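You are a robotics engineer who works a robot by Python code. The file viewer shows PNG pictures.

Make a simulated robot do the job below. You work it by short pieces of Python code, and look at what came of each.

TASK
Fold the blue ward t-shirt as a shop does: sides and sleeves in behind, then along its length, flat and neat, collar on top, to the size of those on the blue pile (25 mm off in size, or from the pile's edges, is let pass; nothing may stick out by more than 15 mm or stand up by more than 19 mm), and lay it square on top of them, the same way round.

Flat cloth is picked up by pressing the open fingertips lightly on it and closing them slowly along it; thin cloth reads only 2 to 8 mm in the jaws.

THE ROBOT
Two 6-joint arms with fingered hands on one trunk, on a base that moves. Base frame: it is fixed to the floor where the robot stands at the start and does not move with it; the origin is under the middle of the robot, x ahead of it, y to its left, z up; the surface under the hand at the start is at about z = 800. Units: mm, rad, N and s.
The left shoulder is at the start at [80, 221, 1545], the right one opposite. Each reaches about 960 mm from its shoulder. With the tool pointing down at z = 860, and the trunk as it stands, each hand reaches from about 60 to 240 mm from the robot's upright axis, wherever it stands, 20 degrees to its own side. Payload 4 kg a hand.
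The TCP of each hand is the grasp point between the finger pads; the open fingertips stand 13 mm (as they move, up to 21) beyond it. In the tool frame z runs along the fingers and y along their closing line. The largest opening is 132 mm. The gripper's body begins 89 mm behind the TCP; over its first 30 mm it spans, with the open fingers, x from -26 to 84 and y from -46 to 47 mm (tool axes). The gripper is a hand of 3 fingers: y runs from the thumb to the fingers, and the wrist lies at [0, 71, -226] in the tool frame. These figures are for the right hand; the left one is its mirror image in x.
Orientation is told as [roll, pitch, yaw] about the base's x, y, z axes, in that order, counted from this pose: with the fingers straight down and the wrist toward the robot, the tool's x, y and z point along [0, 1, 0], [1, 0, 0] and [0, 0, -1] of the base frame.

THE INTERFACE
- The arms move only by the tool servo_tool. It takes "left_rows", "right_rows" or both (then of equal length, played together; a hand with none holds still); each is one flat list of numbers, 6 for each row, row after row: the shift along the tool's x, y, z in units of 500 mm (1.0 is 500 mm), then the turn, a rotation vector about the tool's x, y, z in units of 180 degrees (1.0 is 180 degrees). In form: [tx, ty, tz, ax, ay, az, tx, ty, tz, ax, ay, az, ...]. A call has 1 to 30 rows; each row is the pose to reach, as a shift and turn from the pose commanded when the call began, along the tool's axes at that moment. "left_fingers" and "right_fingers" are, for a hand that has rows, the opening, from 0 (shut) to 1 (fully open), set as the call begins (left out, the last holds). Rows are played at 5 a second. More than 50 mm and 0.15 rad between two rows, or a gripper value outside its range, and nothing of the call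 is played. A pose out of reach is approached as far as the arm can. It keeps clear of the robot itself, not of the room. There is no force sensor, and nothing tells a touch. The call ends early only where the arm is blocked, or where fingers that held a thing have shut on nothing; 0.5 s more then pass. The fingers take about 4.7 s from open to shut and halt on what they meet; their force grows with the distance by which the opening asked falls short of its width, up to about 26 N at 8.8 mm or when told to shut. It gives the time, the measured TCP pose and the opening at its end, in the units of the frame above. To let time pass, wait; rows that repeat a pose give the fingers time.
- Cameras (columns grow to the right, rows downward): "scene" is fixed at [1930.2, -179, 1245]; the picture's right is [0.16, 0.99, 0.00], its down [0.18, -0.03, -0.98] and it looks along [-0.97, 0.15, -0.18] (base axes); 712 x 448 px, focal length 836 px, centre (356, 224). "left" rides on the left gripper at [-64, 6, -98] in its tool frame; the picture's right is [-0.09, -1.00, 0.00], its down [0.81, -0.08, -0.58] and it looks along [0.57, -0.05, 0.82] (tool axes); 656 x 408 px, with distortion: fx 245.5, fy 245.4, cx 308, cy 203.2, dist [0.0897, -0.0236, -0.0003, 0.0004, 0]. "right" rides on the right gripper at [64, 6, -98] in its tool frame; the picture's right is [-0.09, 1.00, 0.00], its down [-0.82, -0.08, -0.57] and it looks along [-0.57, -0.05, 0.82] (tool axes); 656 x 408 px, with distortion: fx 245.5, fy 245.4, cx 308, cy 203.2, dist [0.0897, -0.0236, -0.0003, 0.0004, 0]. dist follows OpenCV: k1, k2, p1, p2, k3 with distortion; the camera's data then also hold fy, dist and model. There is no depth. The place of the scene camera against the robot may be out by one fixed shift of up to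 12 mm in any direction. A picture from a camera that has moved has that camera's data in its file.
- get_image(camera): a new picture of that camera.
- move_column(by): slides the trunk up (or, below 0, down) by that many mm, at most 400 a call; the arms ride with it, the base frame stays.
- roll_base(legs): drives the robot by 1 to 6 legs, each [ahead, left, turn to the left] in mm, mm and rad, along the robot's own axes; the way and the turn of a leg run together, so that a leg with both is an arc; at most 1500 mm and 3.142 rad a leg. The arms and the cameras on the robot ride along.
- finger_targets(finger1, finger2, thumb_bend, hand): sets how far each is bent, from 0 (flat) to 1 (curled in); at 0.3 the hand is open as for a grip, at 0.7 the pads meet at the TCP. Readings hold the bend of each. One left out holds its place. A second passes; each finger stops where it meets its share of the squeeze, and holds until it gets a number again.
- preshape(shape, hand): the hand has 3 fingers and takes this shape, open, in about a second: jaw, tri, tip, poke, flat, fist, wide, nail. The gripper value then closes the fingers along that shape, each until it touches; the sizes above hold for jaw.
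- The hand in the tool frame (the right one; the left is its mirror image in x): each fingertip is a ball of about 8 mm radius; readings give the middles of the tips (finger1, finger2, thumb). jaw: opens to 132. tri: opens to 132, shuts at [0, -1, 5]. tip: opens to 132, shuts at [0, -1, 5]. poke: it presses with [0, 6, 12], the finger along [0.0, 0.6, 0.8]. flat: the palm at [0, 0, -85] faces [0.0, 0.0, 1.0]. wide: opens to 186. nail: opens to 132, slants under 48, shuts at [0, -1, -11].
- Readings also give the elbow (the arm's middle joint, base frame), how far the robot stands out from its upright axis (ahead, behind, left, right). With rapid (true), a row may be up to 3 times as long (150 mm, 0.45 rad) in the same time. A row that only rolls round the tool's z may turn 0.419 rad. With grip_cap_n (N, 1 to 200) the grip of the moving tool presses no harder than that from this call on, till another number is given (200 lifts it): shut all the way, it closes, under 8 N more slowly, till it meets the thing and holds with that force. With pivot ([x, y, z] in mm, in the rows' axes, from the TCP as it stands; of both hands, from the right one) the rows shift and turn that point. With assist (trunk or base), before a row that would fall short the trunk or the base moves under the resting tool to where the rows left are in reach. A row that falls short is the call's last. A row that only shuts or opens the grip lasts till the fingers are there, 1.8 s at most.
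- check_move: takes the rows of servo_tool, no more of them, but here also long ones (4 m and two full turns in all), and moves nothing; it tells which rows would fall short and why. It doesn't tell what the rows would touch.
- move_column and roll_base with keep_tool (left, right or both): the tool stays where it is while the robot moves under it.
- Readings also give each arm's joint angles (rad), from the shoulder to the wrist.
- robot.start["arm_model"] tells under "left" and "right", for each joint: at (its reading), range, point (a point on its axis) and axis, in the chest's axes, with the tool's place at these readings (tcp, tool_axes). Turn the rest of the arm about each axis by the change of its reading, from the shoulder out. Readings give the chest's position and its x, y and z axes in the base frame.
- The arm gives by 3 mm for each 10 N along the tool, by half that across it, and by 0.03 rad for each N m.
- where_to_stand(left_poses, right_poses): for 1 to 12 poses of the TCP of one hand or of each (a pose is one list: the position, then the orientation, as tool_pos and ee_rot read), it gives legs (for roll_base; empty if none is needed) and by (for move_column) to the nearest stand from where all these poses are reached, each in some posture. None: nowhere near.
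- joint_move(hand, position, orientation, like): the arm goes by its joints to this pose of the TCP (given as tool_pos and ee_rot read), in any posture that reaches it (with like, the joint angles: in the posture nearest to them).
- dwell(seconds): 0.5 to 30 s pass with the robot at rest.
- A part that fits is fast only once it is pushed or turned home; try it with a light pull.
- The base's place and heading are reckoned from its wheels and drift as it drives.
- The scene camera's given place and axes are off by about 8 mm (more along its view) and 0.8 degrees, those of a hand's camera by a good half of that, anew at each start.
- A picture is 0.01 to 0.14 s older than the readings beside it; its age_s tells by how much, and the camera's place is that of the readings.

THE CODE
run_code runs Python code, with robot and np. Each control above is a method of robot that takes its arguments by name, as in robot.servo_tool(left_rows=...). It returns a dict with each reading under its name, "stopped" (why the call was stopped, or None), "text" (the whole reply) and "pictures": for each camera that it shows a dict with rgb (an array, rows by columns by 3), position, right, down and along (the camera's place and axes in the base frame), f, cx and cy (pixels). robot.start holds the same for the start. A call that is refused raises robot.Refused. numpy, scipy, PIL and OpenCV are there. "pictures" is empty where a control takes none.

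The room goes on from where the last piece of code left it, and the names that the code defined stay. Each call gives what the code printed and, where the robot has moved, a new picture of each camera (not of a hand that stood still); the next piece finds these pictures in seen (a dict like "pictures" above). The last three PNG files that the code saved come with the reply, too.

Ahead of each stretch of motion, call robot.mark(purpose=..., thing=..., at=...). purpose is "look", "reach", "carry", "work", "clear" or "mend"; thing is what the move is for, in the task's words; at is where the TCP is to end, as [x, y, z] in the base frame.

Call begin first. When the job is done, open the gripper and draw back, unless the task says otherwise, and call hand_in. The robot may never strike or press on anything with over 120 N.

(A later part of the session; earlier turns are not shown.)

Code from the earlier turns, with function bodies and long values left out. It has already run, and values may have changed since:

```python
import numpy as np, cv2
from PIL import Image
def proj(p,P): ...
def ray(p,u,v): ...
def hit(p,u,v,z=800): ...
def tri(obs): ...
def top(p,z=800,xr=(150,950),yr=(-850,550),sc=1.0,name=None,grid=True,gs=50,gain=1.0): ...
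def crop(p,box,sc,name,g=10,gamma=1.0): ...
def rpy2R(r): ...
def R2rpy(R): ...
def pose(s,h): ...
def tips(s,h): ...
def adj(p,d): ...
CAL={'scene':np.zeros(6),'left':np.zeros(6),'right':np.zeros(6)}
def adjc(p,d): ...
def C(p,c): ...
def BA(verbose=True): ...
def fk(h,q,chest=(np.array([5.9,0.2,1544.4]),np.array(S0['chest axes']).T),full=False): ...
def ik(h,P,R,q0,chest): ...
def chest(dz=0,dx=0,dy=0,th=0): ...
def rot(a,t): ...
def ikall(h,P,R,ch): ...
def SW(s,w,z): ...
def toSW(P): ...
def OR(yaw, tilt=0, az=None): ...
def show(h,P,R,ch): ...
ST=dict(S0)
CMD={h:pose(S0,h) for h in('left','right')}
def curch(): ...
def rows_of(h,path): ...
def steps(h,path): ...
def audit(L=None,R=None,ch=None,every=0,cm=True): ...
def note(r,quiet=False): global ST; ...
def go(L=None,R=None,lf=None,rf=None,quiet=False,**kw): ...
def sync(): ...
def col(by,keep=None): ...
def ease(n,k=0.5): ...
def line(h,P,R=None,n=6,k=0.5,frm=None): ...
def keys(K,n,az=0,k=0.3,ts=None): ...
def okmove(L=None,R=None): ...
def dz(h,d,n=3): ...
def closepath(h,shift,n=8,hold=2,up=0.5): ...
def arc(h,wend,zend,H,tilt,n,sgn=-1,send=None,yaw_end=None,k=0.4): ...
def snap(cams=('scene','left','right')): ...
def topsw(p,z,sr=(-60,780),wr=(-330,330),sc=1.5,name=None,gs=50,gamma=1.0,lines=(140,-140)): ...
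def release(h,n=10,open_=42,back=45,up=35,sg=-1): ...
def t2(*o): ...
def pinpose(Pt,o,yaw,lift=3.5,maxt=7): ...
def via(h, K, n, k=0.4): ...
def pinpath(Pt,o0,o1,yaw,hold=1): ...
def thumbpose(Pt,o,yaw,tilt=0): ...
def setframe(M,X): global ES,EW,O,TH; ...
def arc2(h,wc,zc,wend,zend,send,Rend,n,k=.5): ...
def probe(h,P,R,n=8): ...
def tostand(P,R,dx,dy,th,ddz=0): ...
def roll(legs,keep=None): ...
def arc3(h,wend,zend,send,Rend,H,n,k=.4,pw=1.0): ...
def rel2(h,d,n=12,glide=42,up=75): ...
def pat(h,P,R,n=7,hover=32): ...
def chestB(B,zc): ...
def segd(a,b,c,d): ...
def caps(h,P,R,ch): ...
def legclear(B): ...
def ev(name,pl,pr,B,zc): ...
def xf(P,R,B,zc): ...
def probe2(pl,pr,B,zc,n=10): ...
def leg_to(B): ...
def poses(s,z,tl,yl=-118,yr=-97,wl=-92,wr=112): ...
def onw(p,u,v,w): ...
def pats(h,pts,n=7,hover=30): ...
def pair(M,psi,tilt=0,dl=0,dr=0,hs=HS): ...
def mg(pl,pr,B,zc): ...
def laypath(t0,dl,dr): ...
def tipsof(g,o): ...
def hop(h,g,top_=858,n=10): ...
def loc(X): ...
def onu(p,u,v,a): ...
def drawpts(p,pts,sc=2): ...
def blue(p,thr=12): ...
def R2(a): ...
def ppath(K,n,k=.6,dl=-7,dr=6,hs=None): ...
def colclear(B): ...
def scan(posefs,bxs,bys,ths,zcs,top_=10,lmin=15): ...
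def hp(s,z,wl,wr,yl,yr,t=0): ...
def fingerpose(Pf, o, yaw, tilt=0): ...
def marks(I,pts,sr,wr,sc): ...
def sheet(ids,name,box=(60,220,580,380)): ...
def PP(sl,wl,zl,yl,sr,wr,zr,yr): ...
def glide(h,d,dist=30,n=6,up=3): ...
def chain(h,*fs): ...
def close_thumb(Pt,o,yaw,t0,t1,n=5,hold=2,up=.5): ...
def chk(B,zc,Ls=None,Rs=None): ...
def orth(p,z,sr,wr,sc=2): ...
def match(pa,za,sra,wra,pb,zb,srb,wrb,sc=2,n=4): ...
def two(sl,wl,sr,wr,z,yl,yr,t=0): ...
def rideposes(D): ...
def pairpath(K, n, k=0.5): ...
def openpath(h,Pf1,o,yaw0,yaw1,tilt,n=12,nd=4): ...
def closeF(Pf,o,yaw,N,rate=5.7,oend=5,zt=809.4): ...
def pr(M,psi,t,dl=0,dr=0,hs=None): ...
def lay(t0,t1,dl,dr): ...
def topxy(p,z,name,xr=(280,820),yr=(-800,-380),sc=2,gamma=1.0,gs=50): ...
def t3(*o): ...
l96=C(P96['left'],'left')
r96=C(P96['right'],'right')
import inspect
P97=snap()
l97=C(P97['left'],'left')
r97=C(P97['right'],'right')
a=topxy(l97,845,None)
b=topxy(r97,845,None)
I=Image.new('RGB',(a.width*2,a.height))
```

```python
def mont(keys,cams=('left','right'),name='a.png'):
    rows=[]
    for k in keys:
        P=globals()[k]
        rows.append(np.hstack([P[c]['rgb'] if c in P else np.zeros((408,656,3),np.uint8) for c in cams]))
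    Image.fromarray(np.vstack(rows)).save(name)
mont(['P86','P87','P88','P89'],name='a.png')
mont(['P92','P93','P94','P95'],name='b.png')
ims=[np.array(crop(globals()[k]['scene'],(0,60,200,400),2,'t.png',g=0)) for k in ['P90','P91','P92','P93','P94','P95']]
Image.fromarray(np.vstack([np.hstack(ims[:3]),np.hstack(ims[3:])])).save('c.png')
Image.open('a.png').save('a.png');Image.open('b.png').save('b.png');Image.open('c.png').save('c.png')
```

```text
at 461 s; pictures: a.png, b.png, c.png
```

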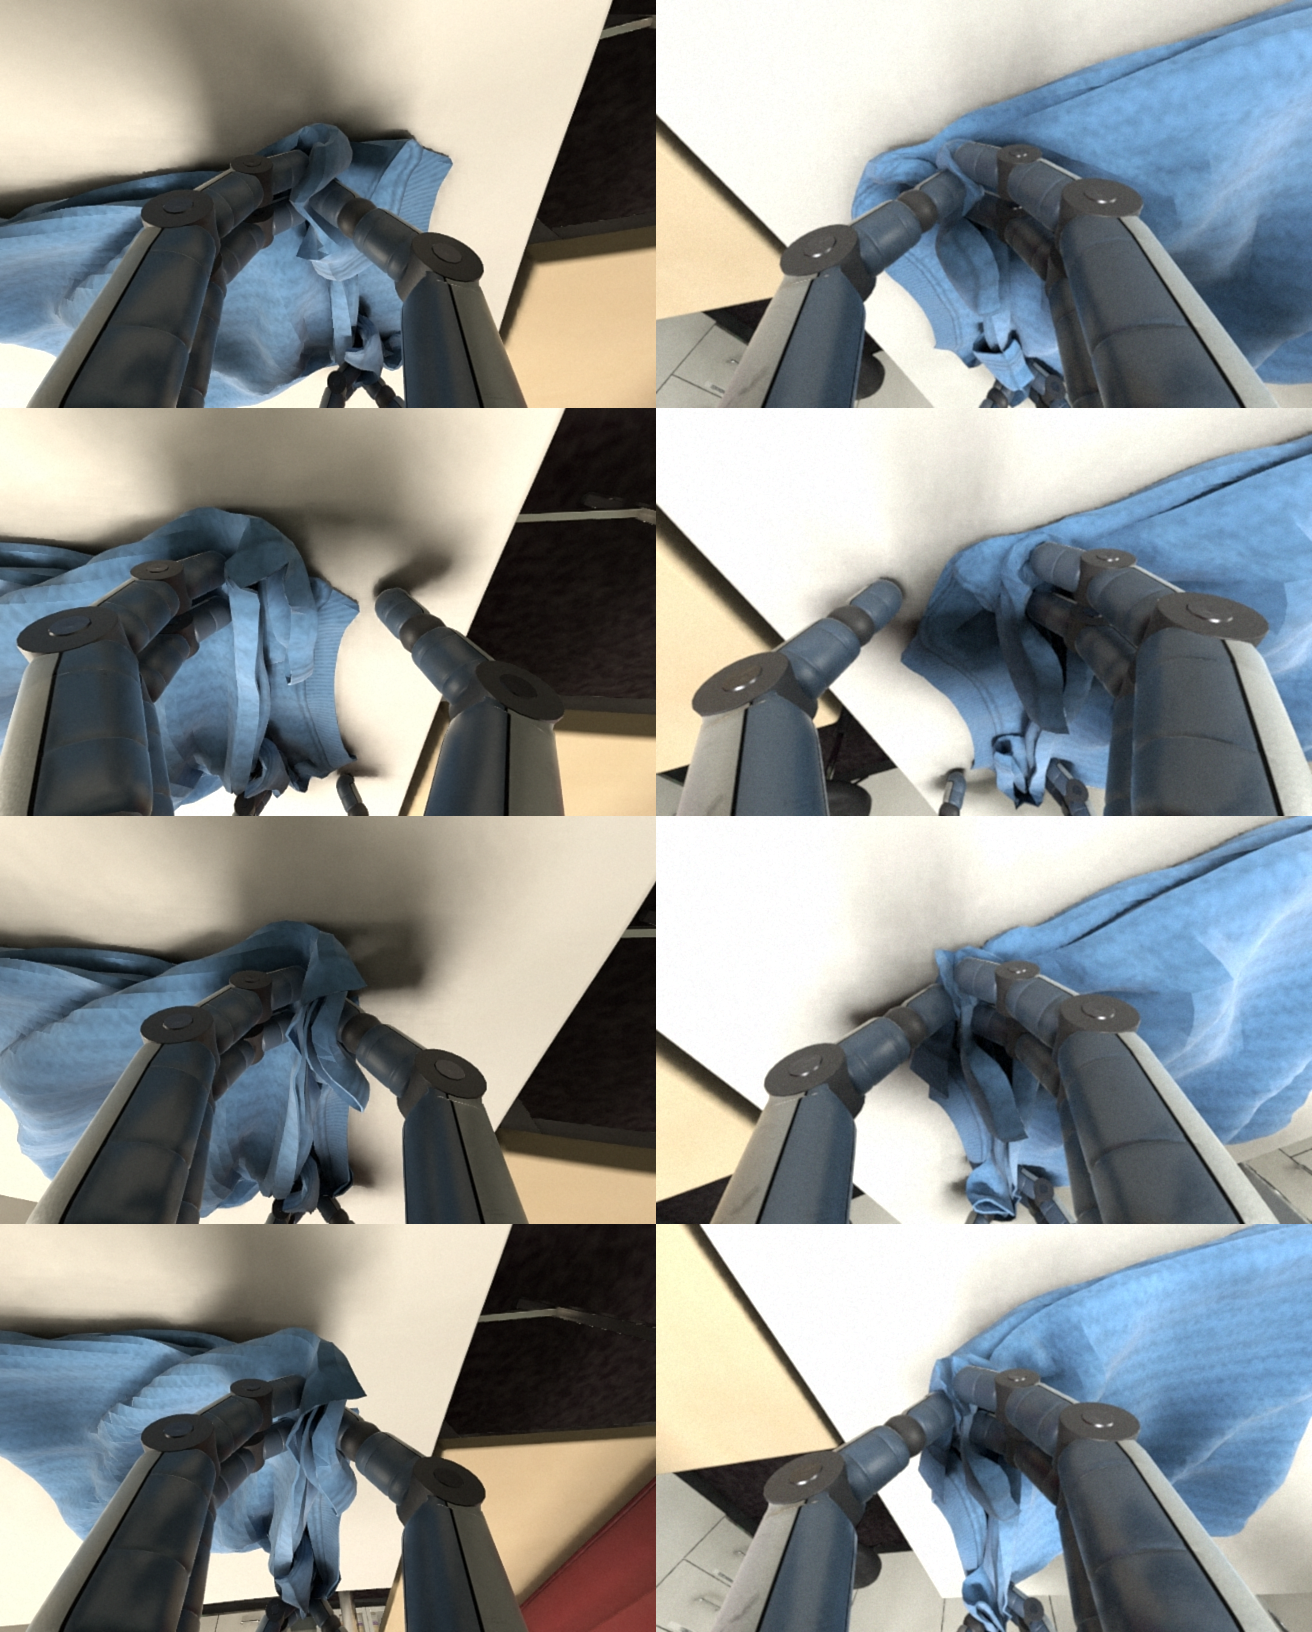

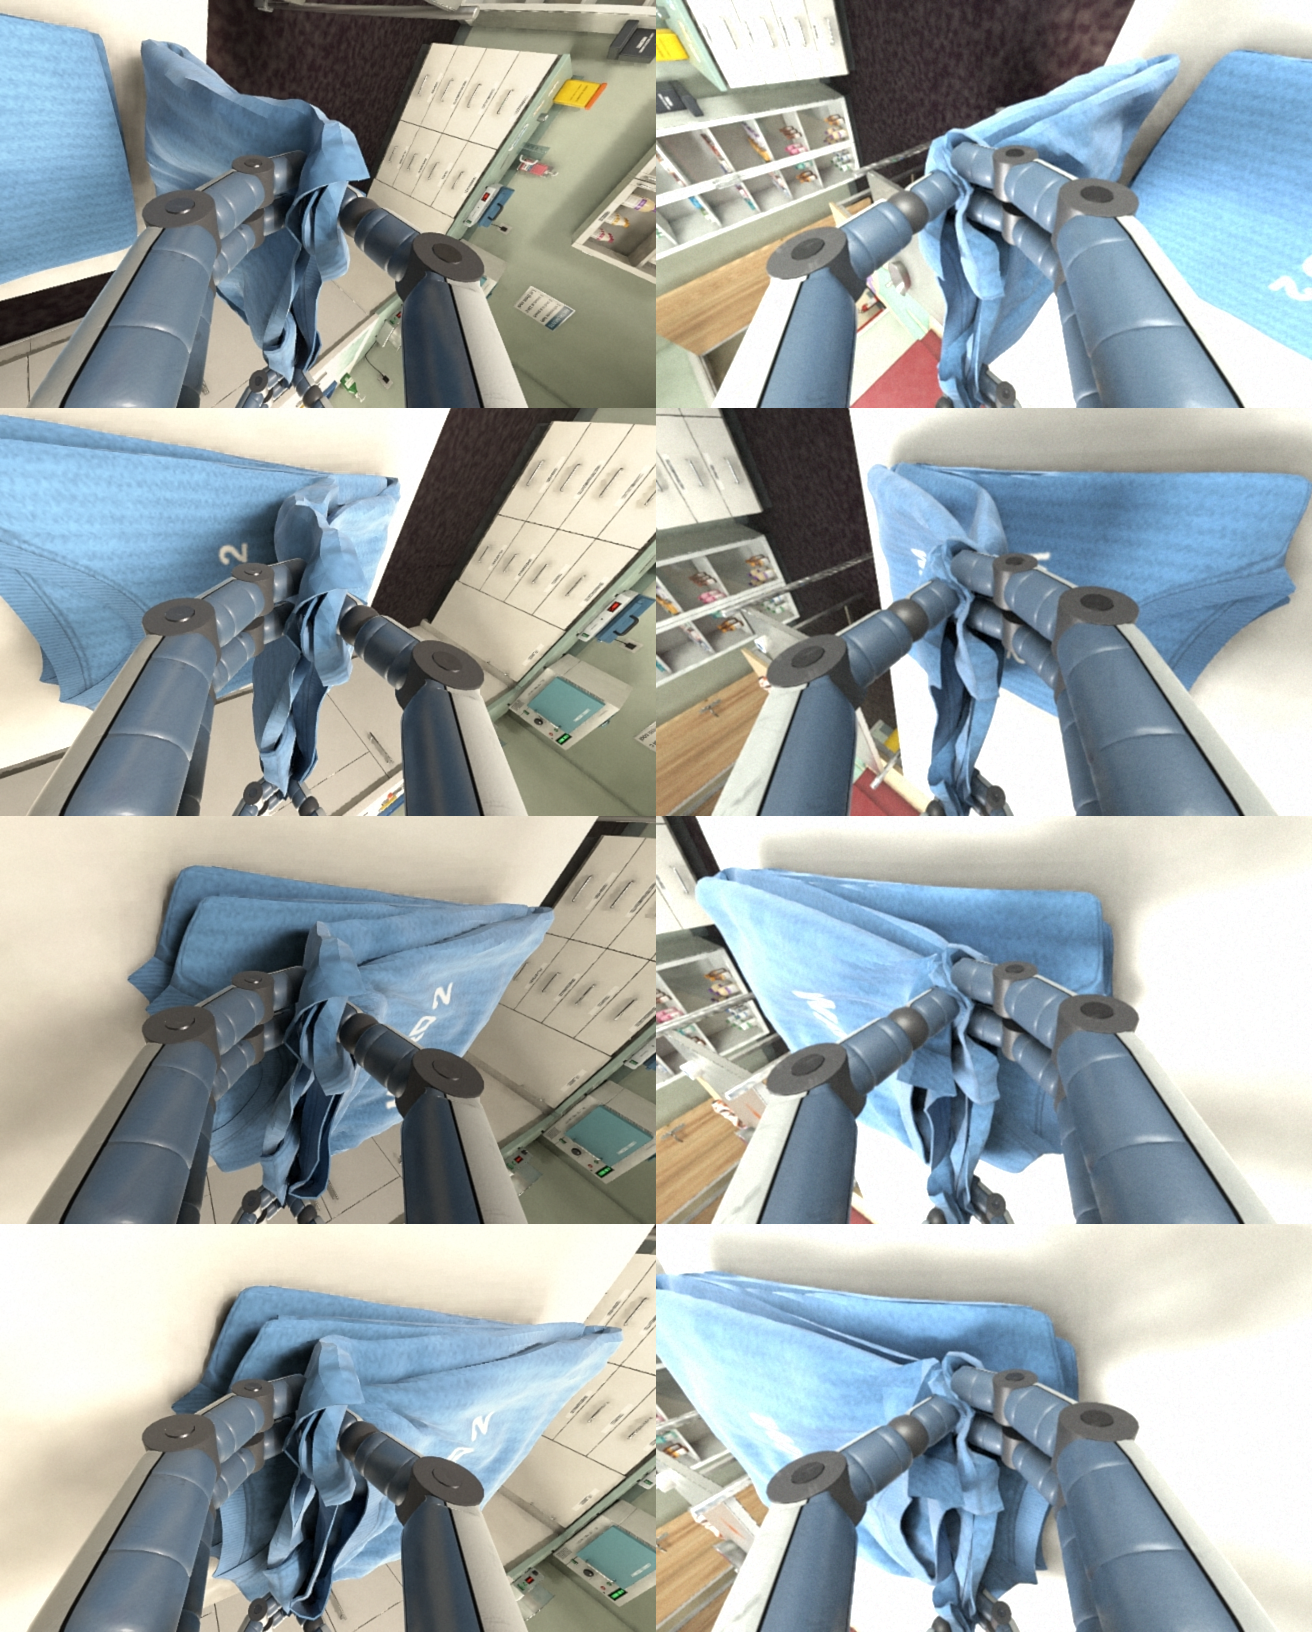

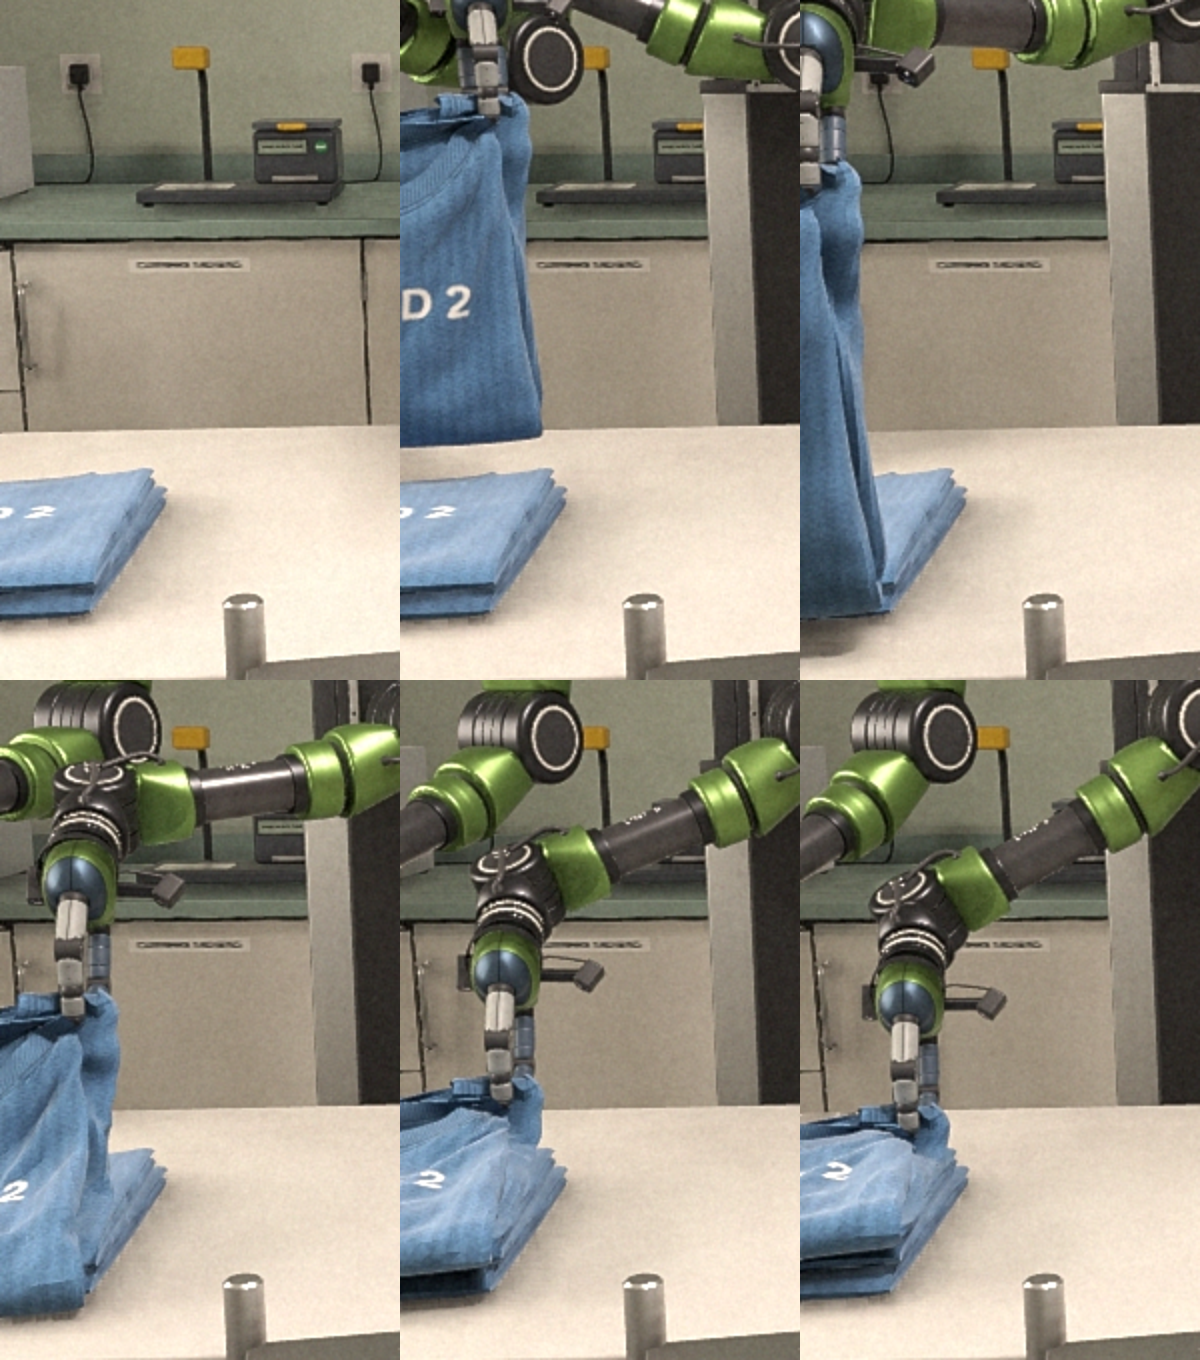

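```python
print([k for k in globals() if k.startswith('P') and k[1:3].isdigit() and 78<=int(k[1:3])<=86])
for k in ['P80','P82','P83','P84','P85']:
    P=globals().get(k)
    if P: print(k,{c:np.round(P[c]['position']).tolist() for c in P})
ims=[topxy(C(globals()[k]['scene'],'scene'),808,None,xr=(100,850),yr=(-750,450),sc=1) for k in ['P82','P83']]
I=Image.new('RGB',(ims[0].width,ims[0].height*2));I.paste(ims[0],(0,0));I.paste(ims[1],(0,ims[0].height));I.save('a.png')
print(CAL); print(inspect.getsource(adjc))
```

```text
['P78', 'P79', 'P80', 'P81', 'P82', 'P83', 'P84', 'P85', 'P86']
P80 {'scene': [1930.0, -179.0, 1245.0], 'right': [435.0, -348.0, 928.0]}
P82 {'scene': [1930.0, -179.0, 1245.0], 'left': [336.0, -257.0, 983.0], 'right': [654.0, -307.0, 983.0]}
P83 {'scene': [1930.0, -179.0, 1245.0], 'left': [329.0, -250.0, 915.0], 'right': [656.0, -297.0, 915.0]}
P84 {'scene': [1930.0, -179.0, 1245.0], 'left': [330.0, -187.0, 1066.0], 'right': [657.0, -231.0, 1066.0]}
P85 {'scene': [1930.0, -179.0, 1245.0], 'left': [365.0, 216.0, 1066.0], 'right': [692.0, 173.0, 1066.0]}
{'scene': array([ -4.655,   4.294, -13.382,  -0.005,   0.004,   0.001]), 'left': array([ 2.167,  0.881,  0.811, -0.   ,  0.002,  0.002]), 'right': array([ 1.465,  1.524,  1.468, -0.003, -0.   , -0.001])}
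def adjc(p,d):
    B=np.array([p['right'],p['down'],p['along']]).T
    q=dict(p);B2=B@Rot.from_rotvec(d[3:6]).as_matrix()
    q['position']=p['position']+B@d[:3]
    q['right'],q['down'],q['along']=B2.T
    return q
at 461 s; pictures: a.png
```

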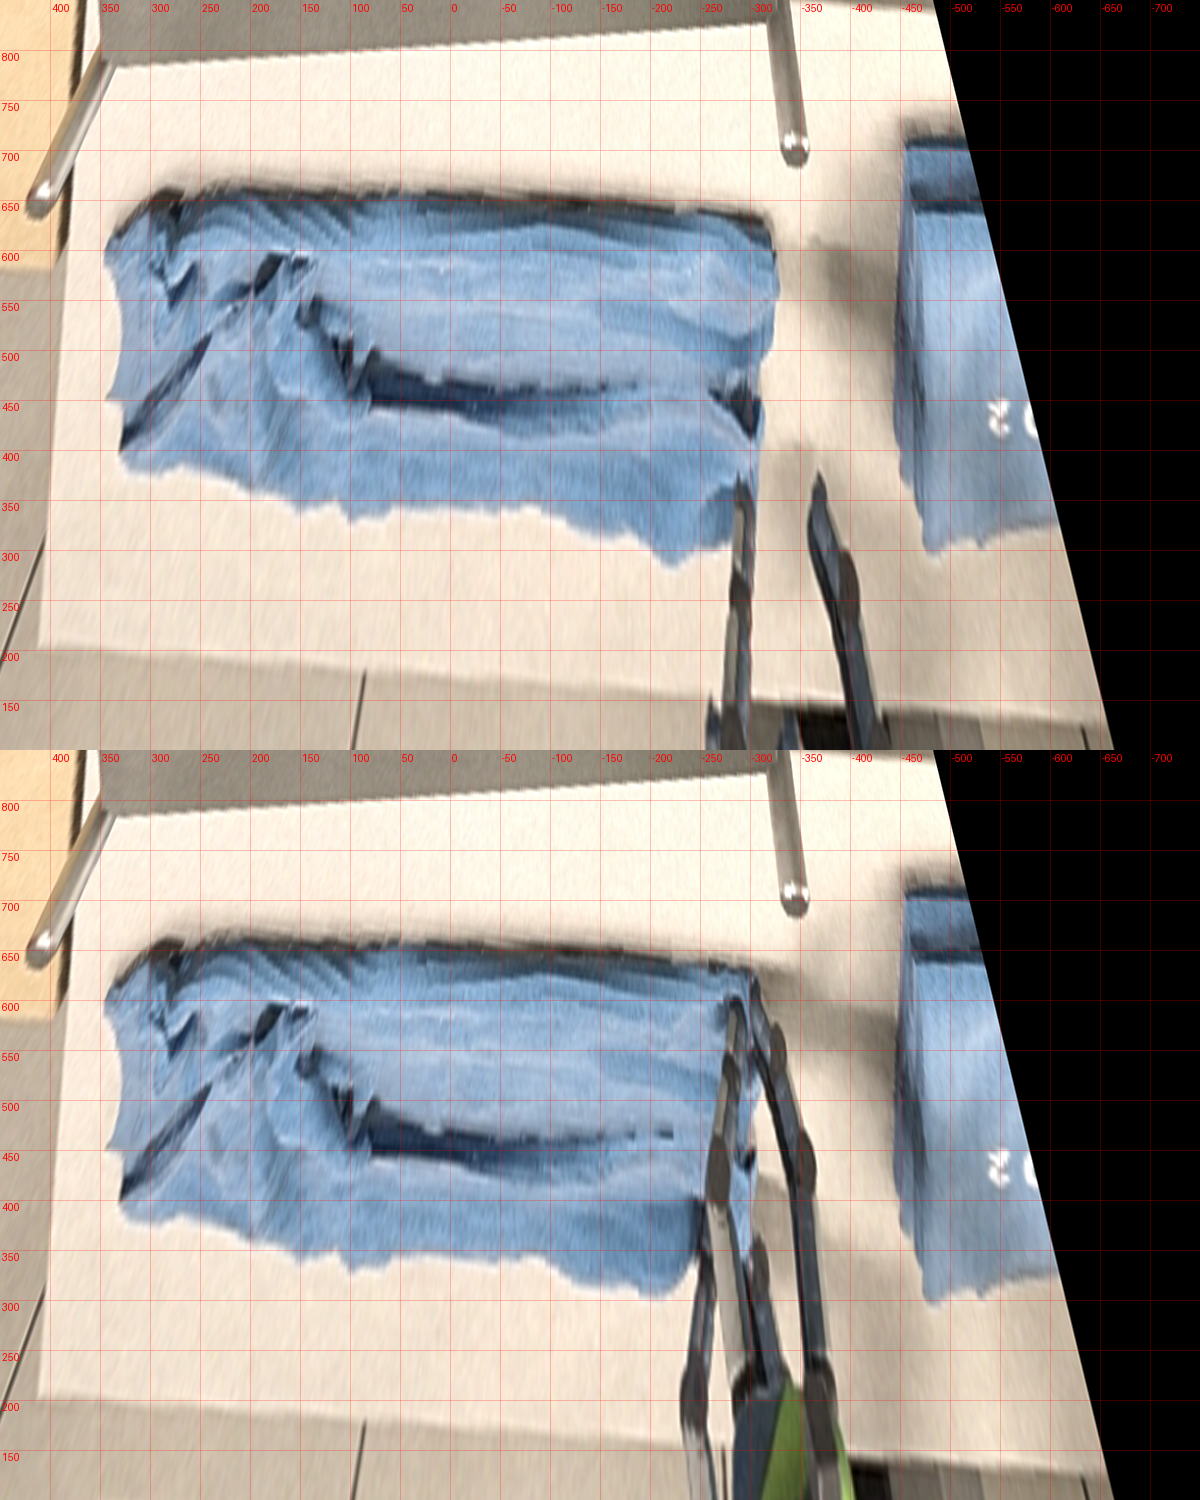

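```python
print(ST['chest position'], ST.get('base'), [k for k in ST])
B=(-36.4,-261.2,-0.371)
for zc in (1567,1500,1440):
  for psi in (-177,-165,170):
    for t in (0,10,20,30):
        out=[]
        for P in [(660,-440,930),(680,-440,850),(728,-450,885),(725,-450,850),(400,-480,865),(340,-465,900)]:
            a=caps('left',np.array(P,float),OR(psi,t,psi+180),chestB(B,zc))
            out.append(None if a is None else round(a[1],2))
        print(zc,psi,t,out)
```

```text
[-35.6, -263.2, 1566.8] None ['stopped', 'text', 'time', 'left_tool_pos', 'left_ee_rot', 'left_gripper_width', 'left_shape', 'left_bend', 'left_fingertips', 'left_joint angles', 'left_elbow', 'right_tool_pos', 'right_ee_rot', 'right_gripper_width', 'right_shape', 'right_bend', 'right_fingertips', 'right_joint angles', 'right_elbow', 'trunk travel left (down, up)', 'robot x, y, heading', 'stands out', 'chest position', 'chest axes', 'pictures', 'arm_model', "left joints allow a turn about the tool's z of", "right joints allow a turn about the tool's z of", 'left hand out of reach, approached as far as the arm can']
1567 -177 0 [np.float64(0.35), None, None, None, np.float64(0.9), np.float64(0.71)]
1567 -177 10 [np.float64(0.61), None, None, None, np.float64(0.88), np.float64(0.7)]
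1567 -177 20 [np.float64(0.68), None, None, None, np.float64(0.84), np.float64(0.66)]
1567 -177 30 [np.float64(0.65), None, None, None, np.float64(0.77), np.float64(0.6)]
1567 -165 0 [None, None, None, None, np.float64(0.77), np.float64(0.58)]
1567 -165 10 [np.float64(0.35), None, None, None, np.float64(0.73), np.float64(0.54)]
1567 -165 20 [np.float64(0.39), None, None, None, np.float64(0.68), np.float64(0.49)]
1567 -165 30 [None, None, None, None, np.float64(0.6), np.float64(0.42)]
1567 170 0 [np.float64(0.51), None, None, None, np.float64(1.03), np.float64(0.86)]
1567 170 10 [np.float64(0.74), None, None, None, np.float64(1.06), np.float64(0.88)]
1567 170 20 [np.float64(0.83), None, None, None, np.float64(1.03), np.float64(0.87)]
1567 170 30 [np.float64(0.83), None, None, None, np.float64(0.96), np.float64(0.81)]
1500 -177 0 [np.float64(0.74), None, None, None, np.float64(0.73), np.float64(0.56)]
1500 -177 10 [np.float64(0.86), None, None, None, np.float64(0.74), np.float64(0.57)]
1500 -177 20 [np.float64(1.02), np.float64(0.35), None, None, np.float64(0.73), np.float64(0.56)]
1500 -177 30 [np.float64(1.02), np.float64(0.26), None, None, np.float64(0.7), np.float64(0.53)]
1500 -165 0 [np.float64(0.75), None, None, None, np.float64(0.6), np.float64(0.43)]
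1500 -165 10 [np.float64(0.85), None, None, None, np.float64(0.59), np.float64(0.41)]
1500 -165 20 [np.float64(0.88), None, None, None, np.float64(0.56), np.float64(0.38)]
1500 -165 30 [np.float64(0.84), None, None, None, np.float64(0.51), np.float64(0.34)]
1500 170 0 [np.float64(0.45), None, None, None, np.float64(0.86), np.float64(0.69)]
1500 170 10 [np.float64(0.56), np.float64(0.46), None, None, np.float64(0.92), np.float64(0.75)]
1500 170 20 [np.float64(0.74), np.float64(0.62), np.float64(0.4), None, np.float64(0.95), np.float64(0.77)]
1500 170 30 [np.float64(1.03), np.float64(0.63), np.float64(0.49), None, np.float64(0.93), np.float64(0.75)]
1440 -177 0 [np.float64(0.64), np.float64(0.58), None, None, np.float64(0.59), np.float64(0.42)]
1440 -177 10 [np.float64(0.73), np.float64(0.77), np.float64(0.53), None, np.float64(0.62), np.float64(0.45)]
1440 -177 20 [np.float64(0.86), np.float64(0.84), np.float64(0.68), np.float64(0.44), np.float64(0.64), np.float64(0.47)]
1440 -177 30 [np.float64(1.05), np.float64(0.84), np.float64(0.72), np.float64(0.48), np.float64(0.63), np.float64(0.46)]
1440 -165 0 [np.float64(0.75), np.float64(0.43), None, None, np.float64(0.46), np.float64(0.29)]
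1440 -165 10 [np.float64(0.8), np.float64(0.61), None, None, np.float64(0.47), np.float64(0.3)]
1440 -165 20 [np.float64(0.85), np.float64(0.66), np.float64(0.38), None, np.float64(0.46), np.float64(0.3)]
1440 -165 30 [np.float64(0.88), np.float64(0.61), np.float64(0.37), None, np.float64(0.44), np.float64(0.28)]
1440 170 0 [np.float64(0.37), np.float64(0.49), None, None, np.float64(0.71), np.float64(0.55)]
1440 170 10 [np.float64(0.45), np.float64(0.61), np.float64(0.58), np.float64(0.45), np.float64(0.79), np.float64(0.62)]
1440 170 20 [np.float64(0.58), np.float64(0.82), np.float64(0.75), np.float64(0.66), np.float64(0.85), np.float64(0.67)]
1440 170 30 [np.float64(0.78), np.float64(0.99), np.float64(0.89), np.float64(0.72), np.float64(0.87), np.float64(0.69)]
at 461 s; pictures: none, as the robot has not moved
```

```python
print(ST['trunk travel left (down, up)'],ST['stands out'],ST['left_elbow'],ST['right_elbow'])
for zc in (1430,1400,1370,1340):
  for h,PP,psis in (('left',[(680,-440,850),(725,-450,850),(690,-540,845),(400,-480,860),(335,-465,860),(320,-465,950)],(-177,170)),('right',[(690,-670,845),(700,-590,845),(440,-680,850),(390,-685,850),(350,-690,950)],(-177,-165))):
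   for psi in psis:
    for t in (0,15):
        out=[]
        for P in PP:
            a=caps(h,np.array(P,float),OR(psi,t,psi+180),chestB(B,zc))
            out.append(None if a is None else (round(float(a[1]),2),int(a[4])))
        print(zc,h,psi,t,out)
```

```text
[-819.0, 21.0] [570.0, 290.0, 320.0, 390.0] [128.0, -143.0, 1195.0] [-51.0, -489.0, 1190.0]
1430 left -177 0 [(0.65, 1173), None, None, (0.57, 1068), (0.48, 1059), (0.25, 1062)]
1430 left -177 15 [(0.86, 1131), (0.46, 1189), None, (0.63, 1063), (0.5, 1057), (0.32, 1058)]
1430 left 170 0 [(0.47, 1161), None, None, (0.7, 1065), (0.61, 1057), (0.38, 1059)]
1430 left 170 15 [(0.66, 1117), (0.65, 1160), None, (0.81, 1058), (0.7, 1054), (0.5, 1055)]
1430 right -177 0 [None, None, (0.4, 1068), (0.45, 1058), (0.4, 1057)]
1430 right -177 15 [None, None, (0.6, 1057), (0.67, 1053), (0.49, 1053)]
1430 right -165 0 [None, None, (0.64, 1071), (0.69, 1060), (0.47, 1058)]
1430 right -165 15 [None, None, (0.85, 1060), (0.88, 1055), (0.55, 1054)]
1400 left -177 0 [(0.71, 1134), None, None, (0.51, 1039), (0.41, 1030), (0.19, 1034)]
1400 left -177 15 [(0.89, 1096), (0.68, 1140), None, (0.57, 1033), (0.45, 1027), (0.27, 1030)]
1400 left 170 0 [(0.42, 1124), (0.38, 1198), None, (0.63, 1036), (0.54, 1027), (0.31, 1031)]
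1400 left 170 15 [(0.58, 1084), (0.63, 1120), (0.45, 1172), (0.75, 1028), (0.64, 1024), (0.44, 1026)]
1400 right -177 0 [None, None, (0.37, 1039), (0.42, 1029), (0.36, 1029)]
1400 right -177 15 [None, (0.42, 1174), (0.54, 1027), (0.61, 1023), (0.43, 1023)]
1400 right -165 0 [None, None, (0.6, 1041), (0.64, 1031), (0.4, 1030)]
1400 right -165 15 [None, None, (0.79, 1030), (0.8, 1025), (0.48, 1024)]
1370 left -177 0 [(0.65, 1100), (0.5, 1164), None, (0.44, 1011), (0.34, 1001), (0.12, 1008)]
1370 left -177 15 [(0.81, 1064), (0.82, 1102), (0.4, 1166), (0.52, 1004), (0.4, 998), (0.22, 1002)]
1370 left 170 0 [(0.38, 1092), (0.41, 1147), None, (0.55, 1007), (0.47, 998), (0.23, 1005)]
1370 left 170 15 [(0.52, 1053), (0.54, 1086), (0.66, 1123), (0.69, 999), (0.58, 994), (0.38, 997)]
1370 right -177 0 [None, None, (0.34, 1010), (0.39, 1000), (0.33, 1001)]
1370 right -177 15 [(0.55, 1139), (0.29, 1125), (0.49, 998), (0.55, 994), (0.37, 994)]
1370 right -165 0 [None, None, (0.56, 1013), (0.6, 1002), (0.32, 1003)]
1370 right -165 15 [(0.35, 1172), (0.55, 1141), (0.73, 1001), (0.72, 995), (0.43, 996)]
1340 left -177 0 [(0.61, 1069), (0.66, 1122), None, (0.37, 983), (0.28, 973), (0.06, 983)]
1340 left -177 15 [(0.75, 1034), (0.79, 1069), (0.62, 1115), (0.47, 976), (0.35, 969), (0.17, 976)]
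1340 left 170 0 [(0.35, 1062), (0.37, 1109), (0.32, 1176), (0.48, 979), (0.4, 970), (0.16, 979)]
1340 left 170 15 [(0.46, 1023), (0.48, 1054), (0.73, 1086), (0.63, 970), (0.52, 965), (0.32, 970)]
1340 right -177 0 [None, None, (0.32, 982), (0.36, 972), (0.3, 976)]
1340 right -177 15 [(0.44, 1098), (0.23, 1087), (0.44, 969), (0.5, 964), (0.32, 965)]
1340 right -165 0 [None, None, (0.53, 985), (0.54, 974), (0.24, 978)]
1340 right -165 15 [(0.6, 1118), (0.61, 1099), (0.67, 972), (0.65, 966), (0.38, 968)]
at 461 s; pictures: none, as the robot has not moved
```

```python
Rl=OR(-179,12,1)
for zc in (1567,1500,1430,1370):
    print(zc,mg((np.array([665,-440,945.]),Rl),CMD['right'],B,zc))
L=line('left',(665,-440,945),Rl,n=11,k=.5)
if okmove(L=L):
    robot.mark(purpose='reach',thing='left corner of the folded t-shirt',at=[665,-440,945])
    go(L=L,lf=72)
    col(-195,'both')
    P98=snap();l98=C(P98['left'],'left');r98=C(P98['right'],'right')
    Image.fromarray(P98['left']['rgb']).resize((1312,816),Image.BICUBIC).save('a.png')
```

```text
1567 (np.float64(0.7222331002714548), np.float64(0.796095739623697), np.float64(225.76160859479012))
1500 (np.float64(0.8102322719418691), np.float64(0.6101865096354657), np.float64(225.67414883896828))
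1430 (np.float64(0.6633173161793309), np.float64(0.44846489974045145), np.float64(225.5843834944397))
1370 (np.float64(0.5669059684518327), np.float64(0.33595921369120463), np.float64(225.50798391825987))
t 463.7 stopped None chest [-33.4, -263.6, 1566.8] base [-36.4, -261.2, -0.371]
  left [ 665.7 -439.7  945.3] err [0.7 0.3 0.3] [-0.     0.001  0.003] w 72.2 tips [[42.5, 5.5], [44.4, 5.1], [-44.7, 4.1]] low [923.1 923.1 942.5]
  right [ 362.6 -683.4  985. ] err [1.2 1.4 0. ] [-0.     0.004 -0.002] w 32.9 tips [[24.1, 5.2], [23.5, 5.4], [-25.0, 4.3]] low [964.3 963.7 981.4]
t 467.0 stopped None chest [-34.2, -263.4, 1373.1] base [-36.4, -261.2, -0.371]
  left [ 665.2 -439.2  946.5] err [0. 0. 0.] [0. 0. 0.] w 72.2 tips [[42.5, 5.5], [44.4, 5.1], [-44.7, 4.1]] low [924.2 924.2 943.9]
  right [ 362.4 -683.5  986.1] err [0. 0. 0.] [0. 0. 0.] w 32.9 tips [[24.1, 5.2], [23.5, 5.4], [-25.0, 4.3]] low [965.4 964.8 982.5]
at 467 s; pictures: scene, left, a.png
```

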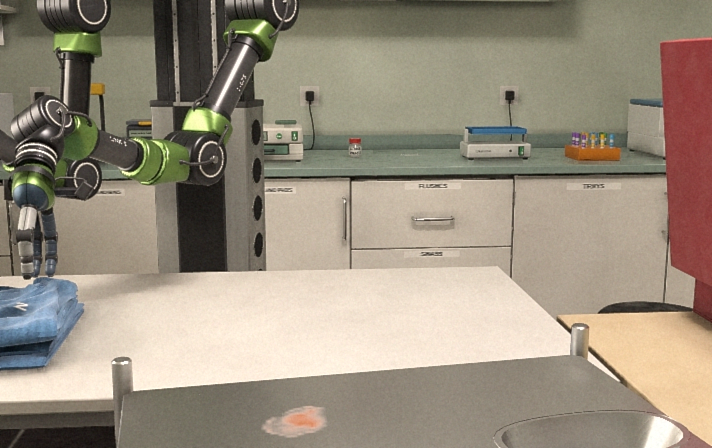

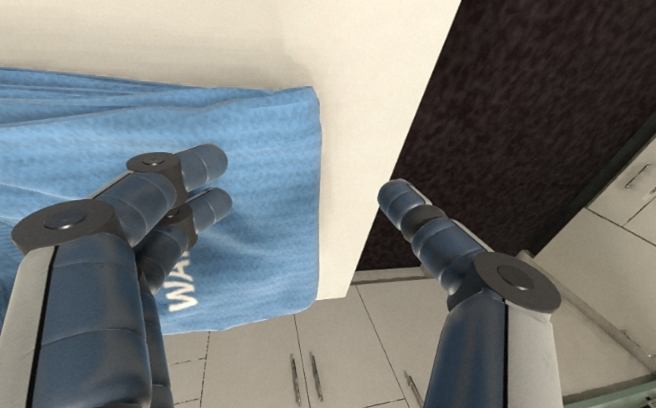

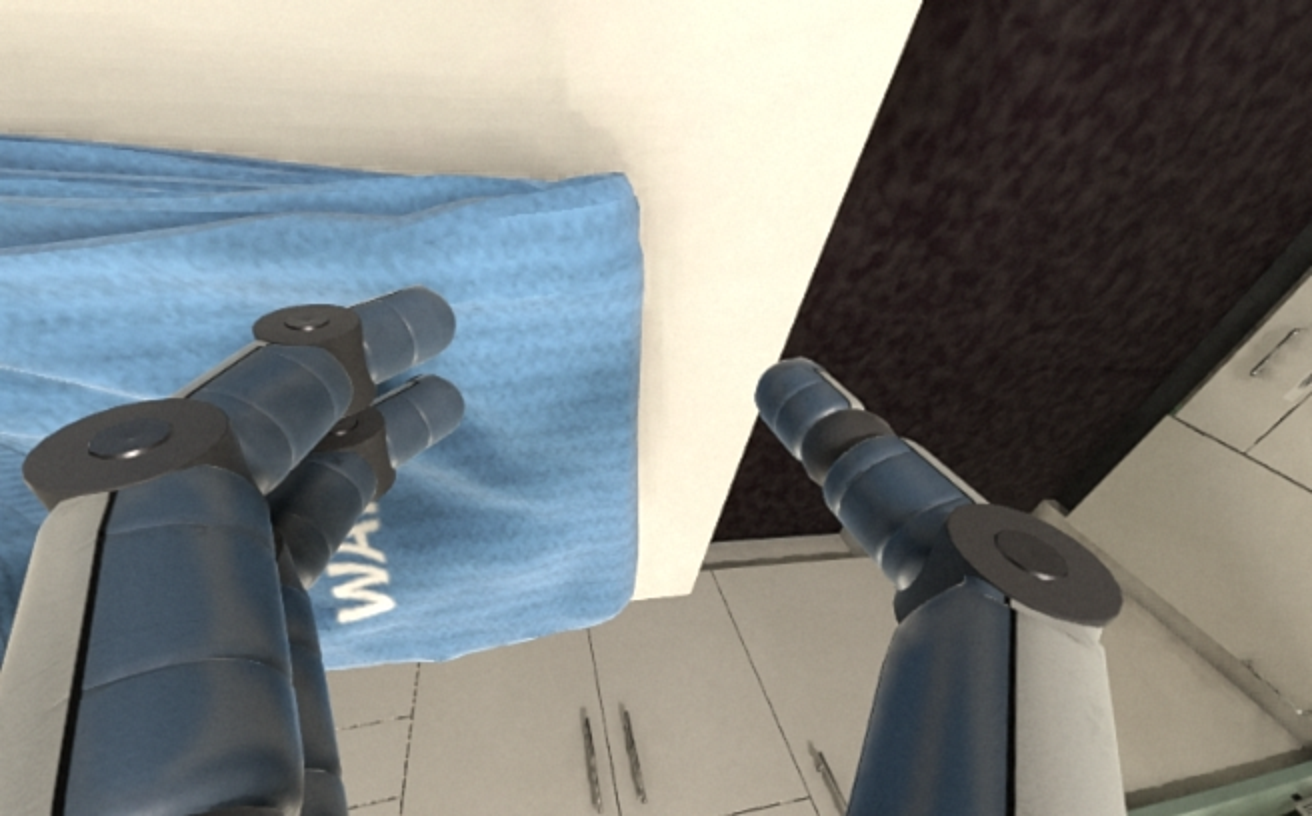

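```python
a=topxy(l98,850,None);b=topxy(r98,850,None)
I=Image.new('RGB',(a.width*2,a.height));I.paste(a,(0,0));I.paste(b,(a.width,0));I.save('a.png')
crop(l98,(200,70,340,170),8,'b.png',g=10,gamma=1.2)
crop(l97,(440,70,560,170),8,'c.png',g=10,gamma=1.0)
print(l98['position'],l97['position'],r98['position'])
```

```text
[ 639.871 -375.632 1041.121] [ 295.273 -407.046 1075.338] [ 332.77  -749.209 1076.817]
at 467 s; pictures: a.png, b.png, c.png
```

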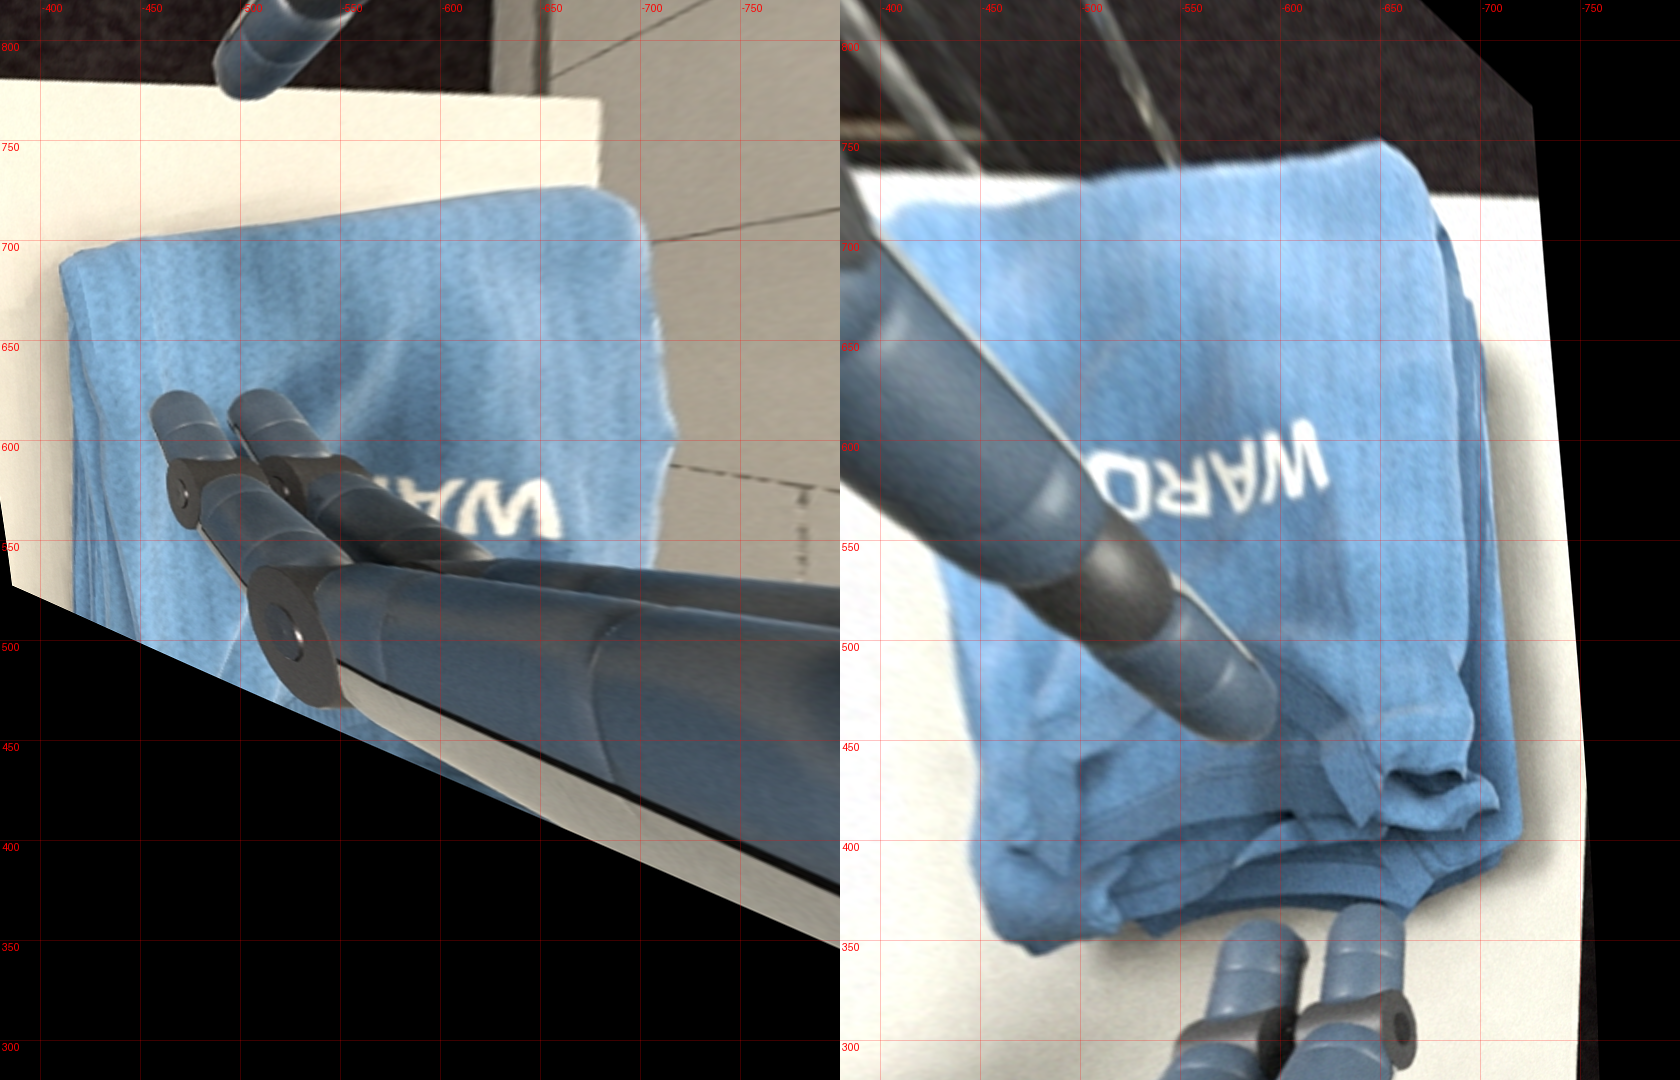

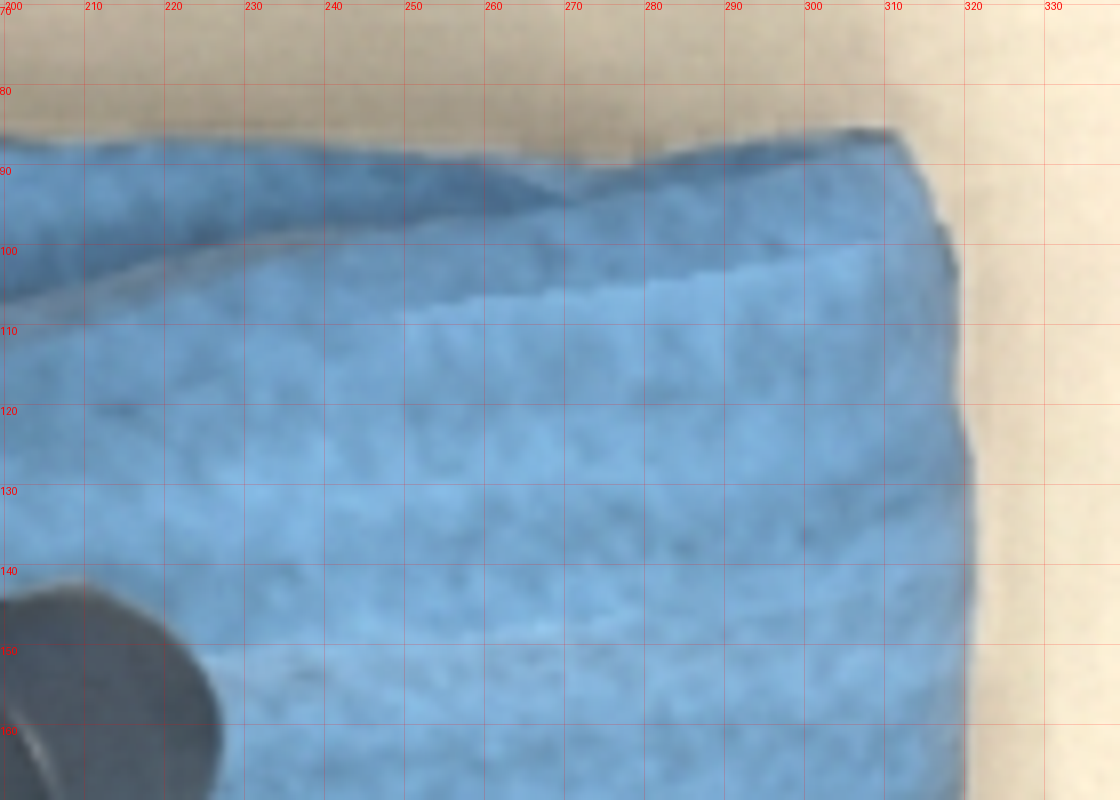

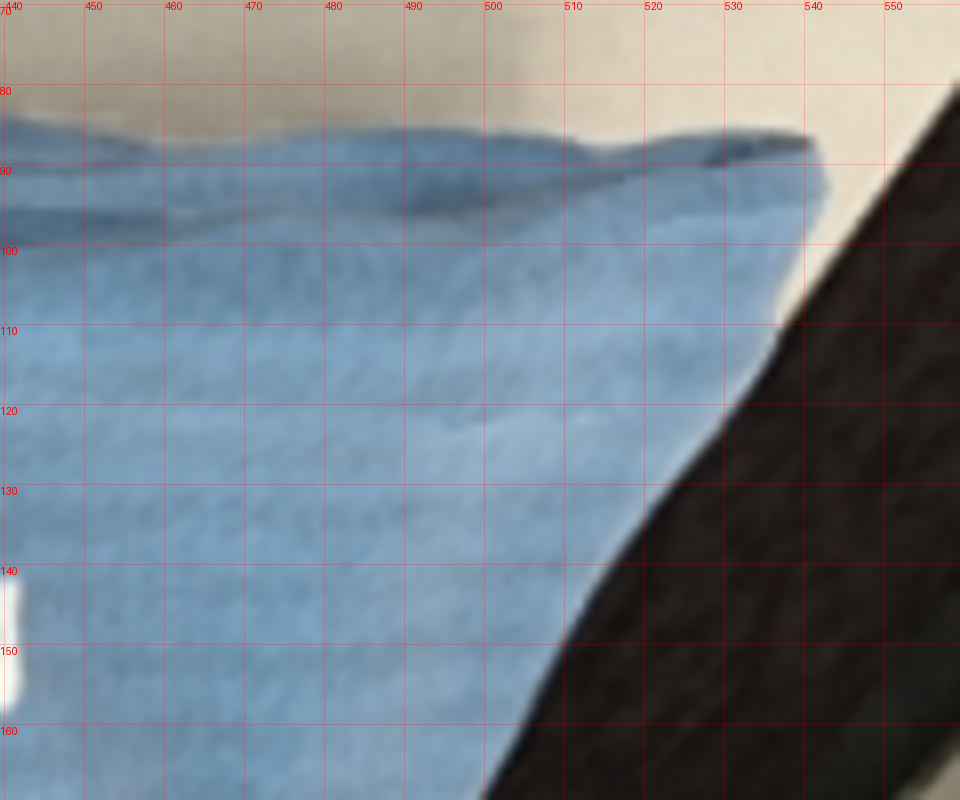

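```python
print('corner',t3((l98,311,86),(l97,541,87)))
print('crease',t3((l98,309,100),(l97,540,95)))
print('notch',t3((l98,272,92),(l97,514,89)))
crop(l98,(155,255,215,325),10,'a.png',g=5)
crop(r98,(140,115,210,215),8,'b.png',g=5)
# silhouette of the fold from l98 and l97 -> crest
def sil(p,pts,zs=(845,855,865,875)):
    for u,v in pts: print((u,v),[hit(p,u,v,z)[:2].round().tolist() for z in zs])
sil(l98,[(319,103),(321,130),(320,170),(319,220),(318,270),(316,298),(308,310)])
sil(l97,[(543,93),(536,110),(523,130),(510,150),(499,170),(480,205),(462,235)])
```

```text
corner ([686.0, -408.3, 855.3], [[-0.0, -0.1], [0.1, 0.0]])
crease ([684.3, -416.3, 860.7], [[-0.0, 0.0], [0.1, -0.0]])
notch ([660.0, -415.9, 844.0], [[-0.1, -0.9], [-0.1, 0.6]])
(319, 103) [[696.0, -421.0], [694.0, -419.0], [691.0, -417.0], [688.0, -414.0]]
(321, 130) [[701.0, -442.0], [698.0, -439.0], [695.0, -436.0], [692.0, -432.0]]
(320, 170) [[706.0, -480.0], [703.0, -474.0], [699.0, -469.0], [696.0, -464.0]]
(319, 220) [[714.0, -540.0], [710.0, -532.0], [706.0, -523.0], [702.0, -515.0]]
(318, 270) [[724.0, -623.0], [720.0, -610.0], [716.0, -598.0], [711.0, -585.0]]
(316, 298) [[730.0, -683.0], [725.0, -667.0], [721.0, -651.0], [716.0, -636.0]]
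(308, 310) [[721.0, -710.0], [717.0, -693.0], [713.0, -676.0], [709.0, -659.0]]
(543, 93) [[716.0, -414.0], [698.0, -414.0], [679.0, -414.0], [661.0, -413.0]]
(536, 110) [[725.0, -435.0], [707.0, -433.0], [688.0, -432.0], [669.0, -431.0]]
(523, 130) [[728.0, -462.0], [709.0, -460.0], [690.0, -457.0], [671.0, -455.0]]
(510, 150) [[730.0, -492.0], [711.0, -488.0], [693.0, -485.0], [674.0, -481.0]]
(499, 170) [[738.0, -525.0], [719.0, -520.0], [699.0, -515.0], [680.0, -510.0]]
(480, 205) [[753.0, -595.0], [733.0, -587.0], [713.0, -578.0], [693.0, -570.0]]
(462, 235) [[763.0, -667.0], [743.0, -656.0], [722.0, -644.0], [702.0, -633.0]]
at 467 s; pictures: a.png, b.png
```

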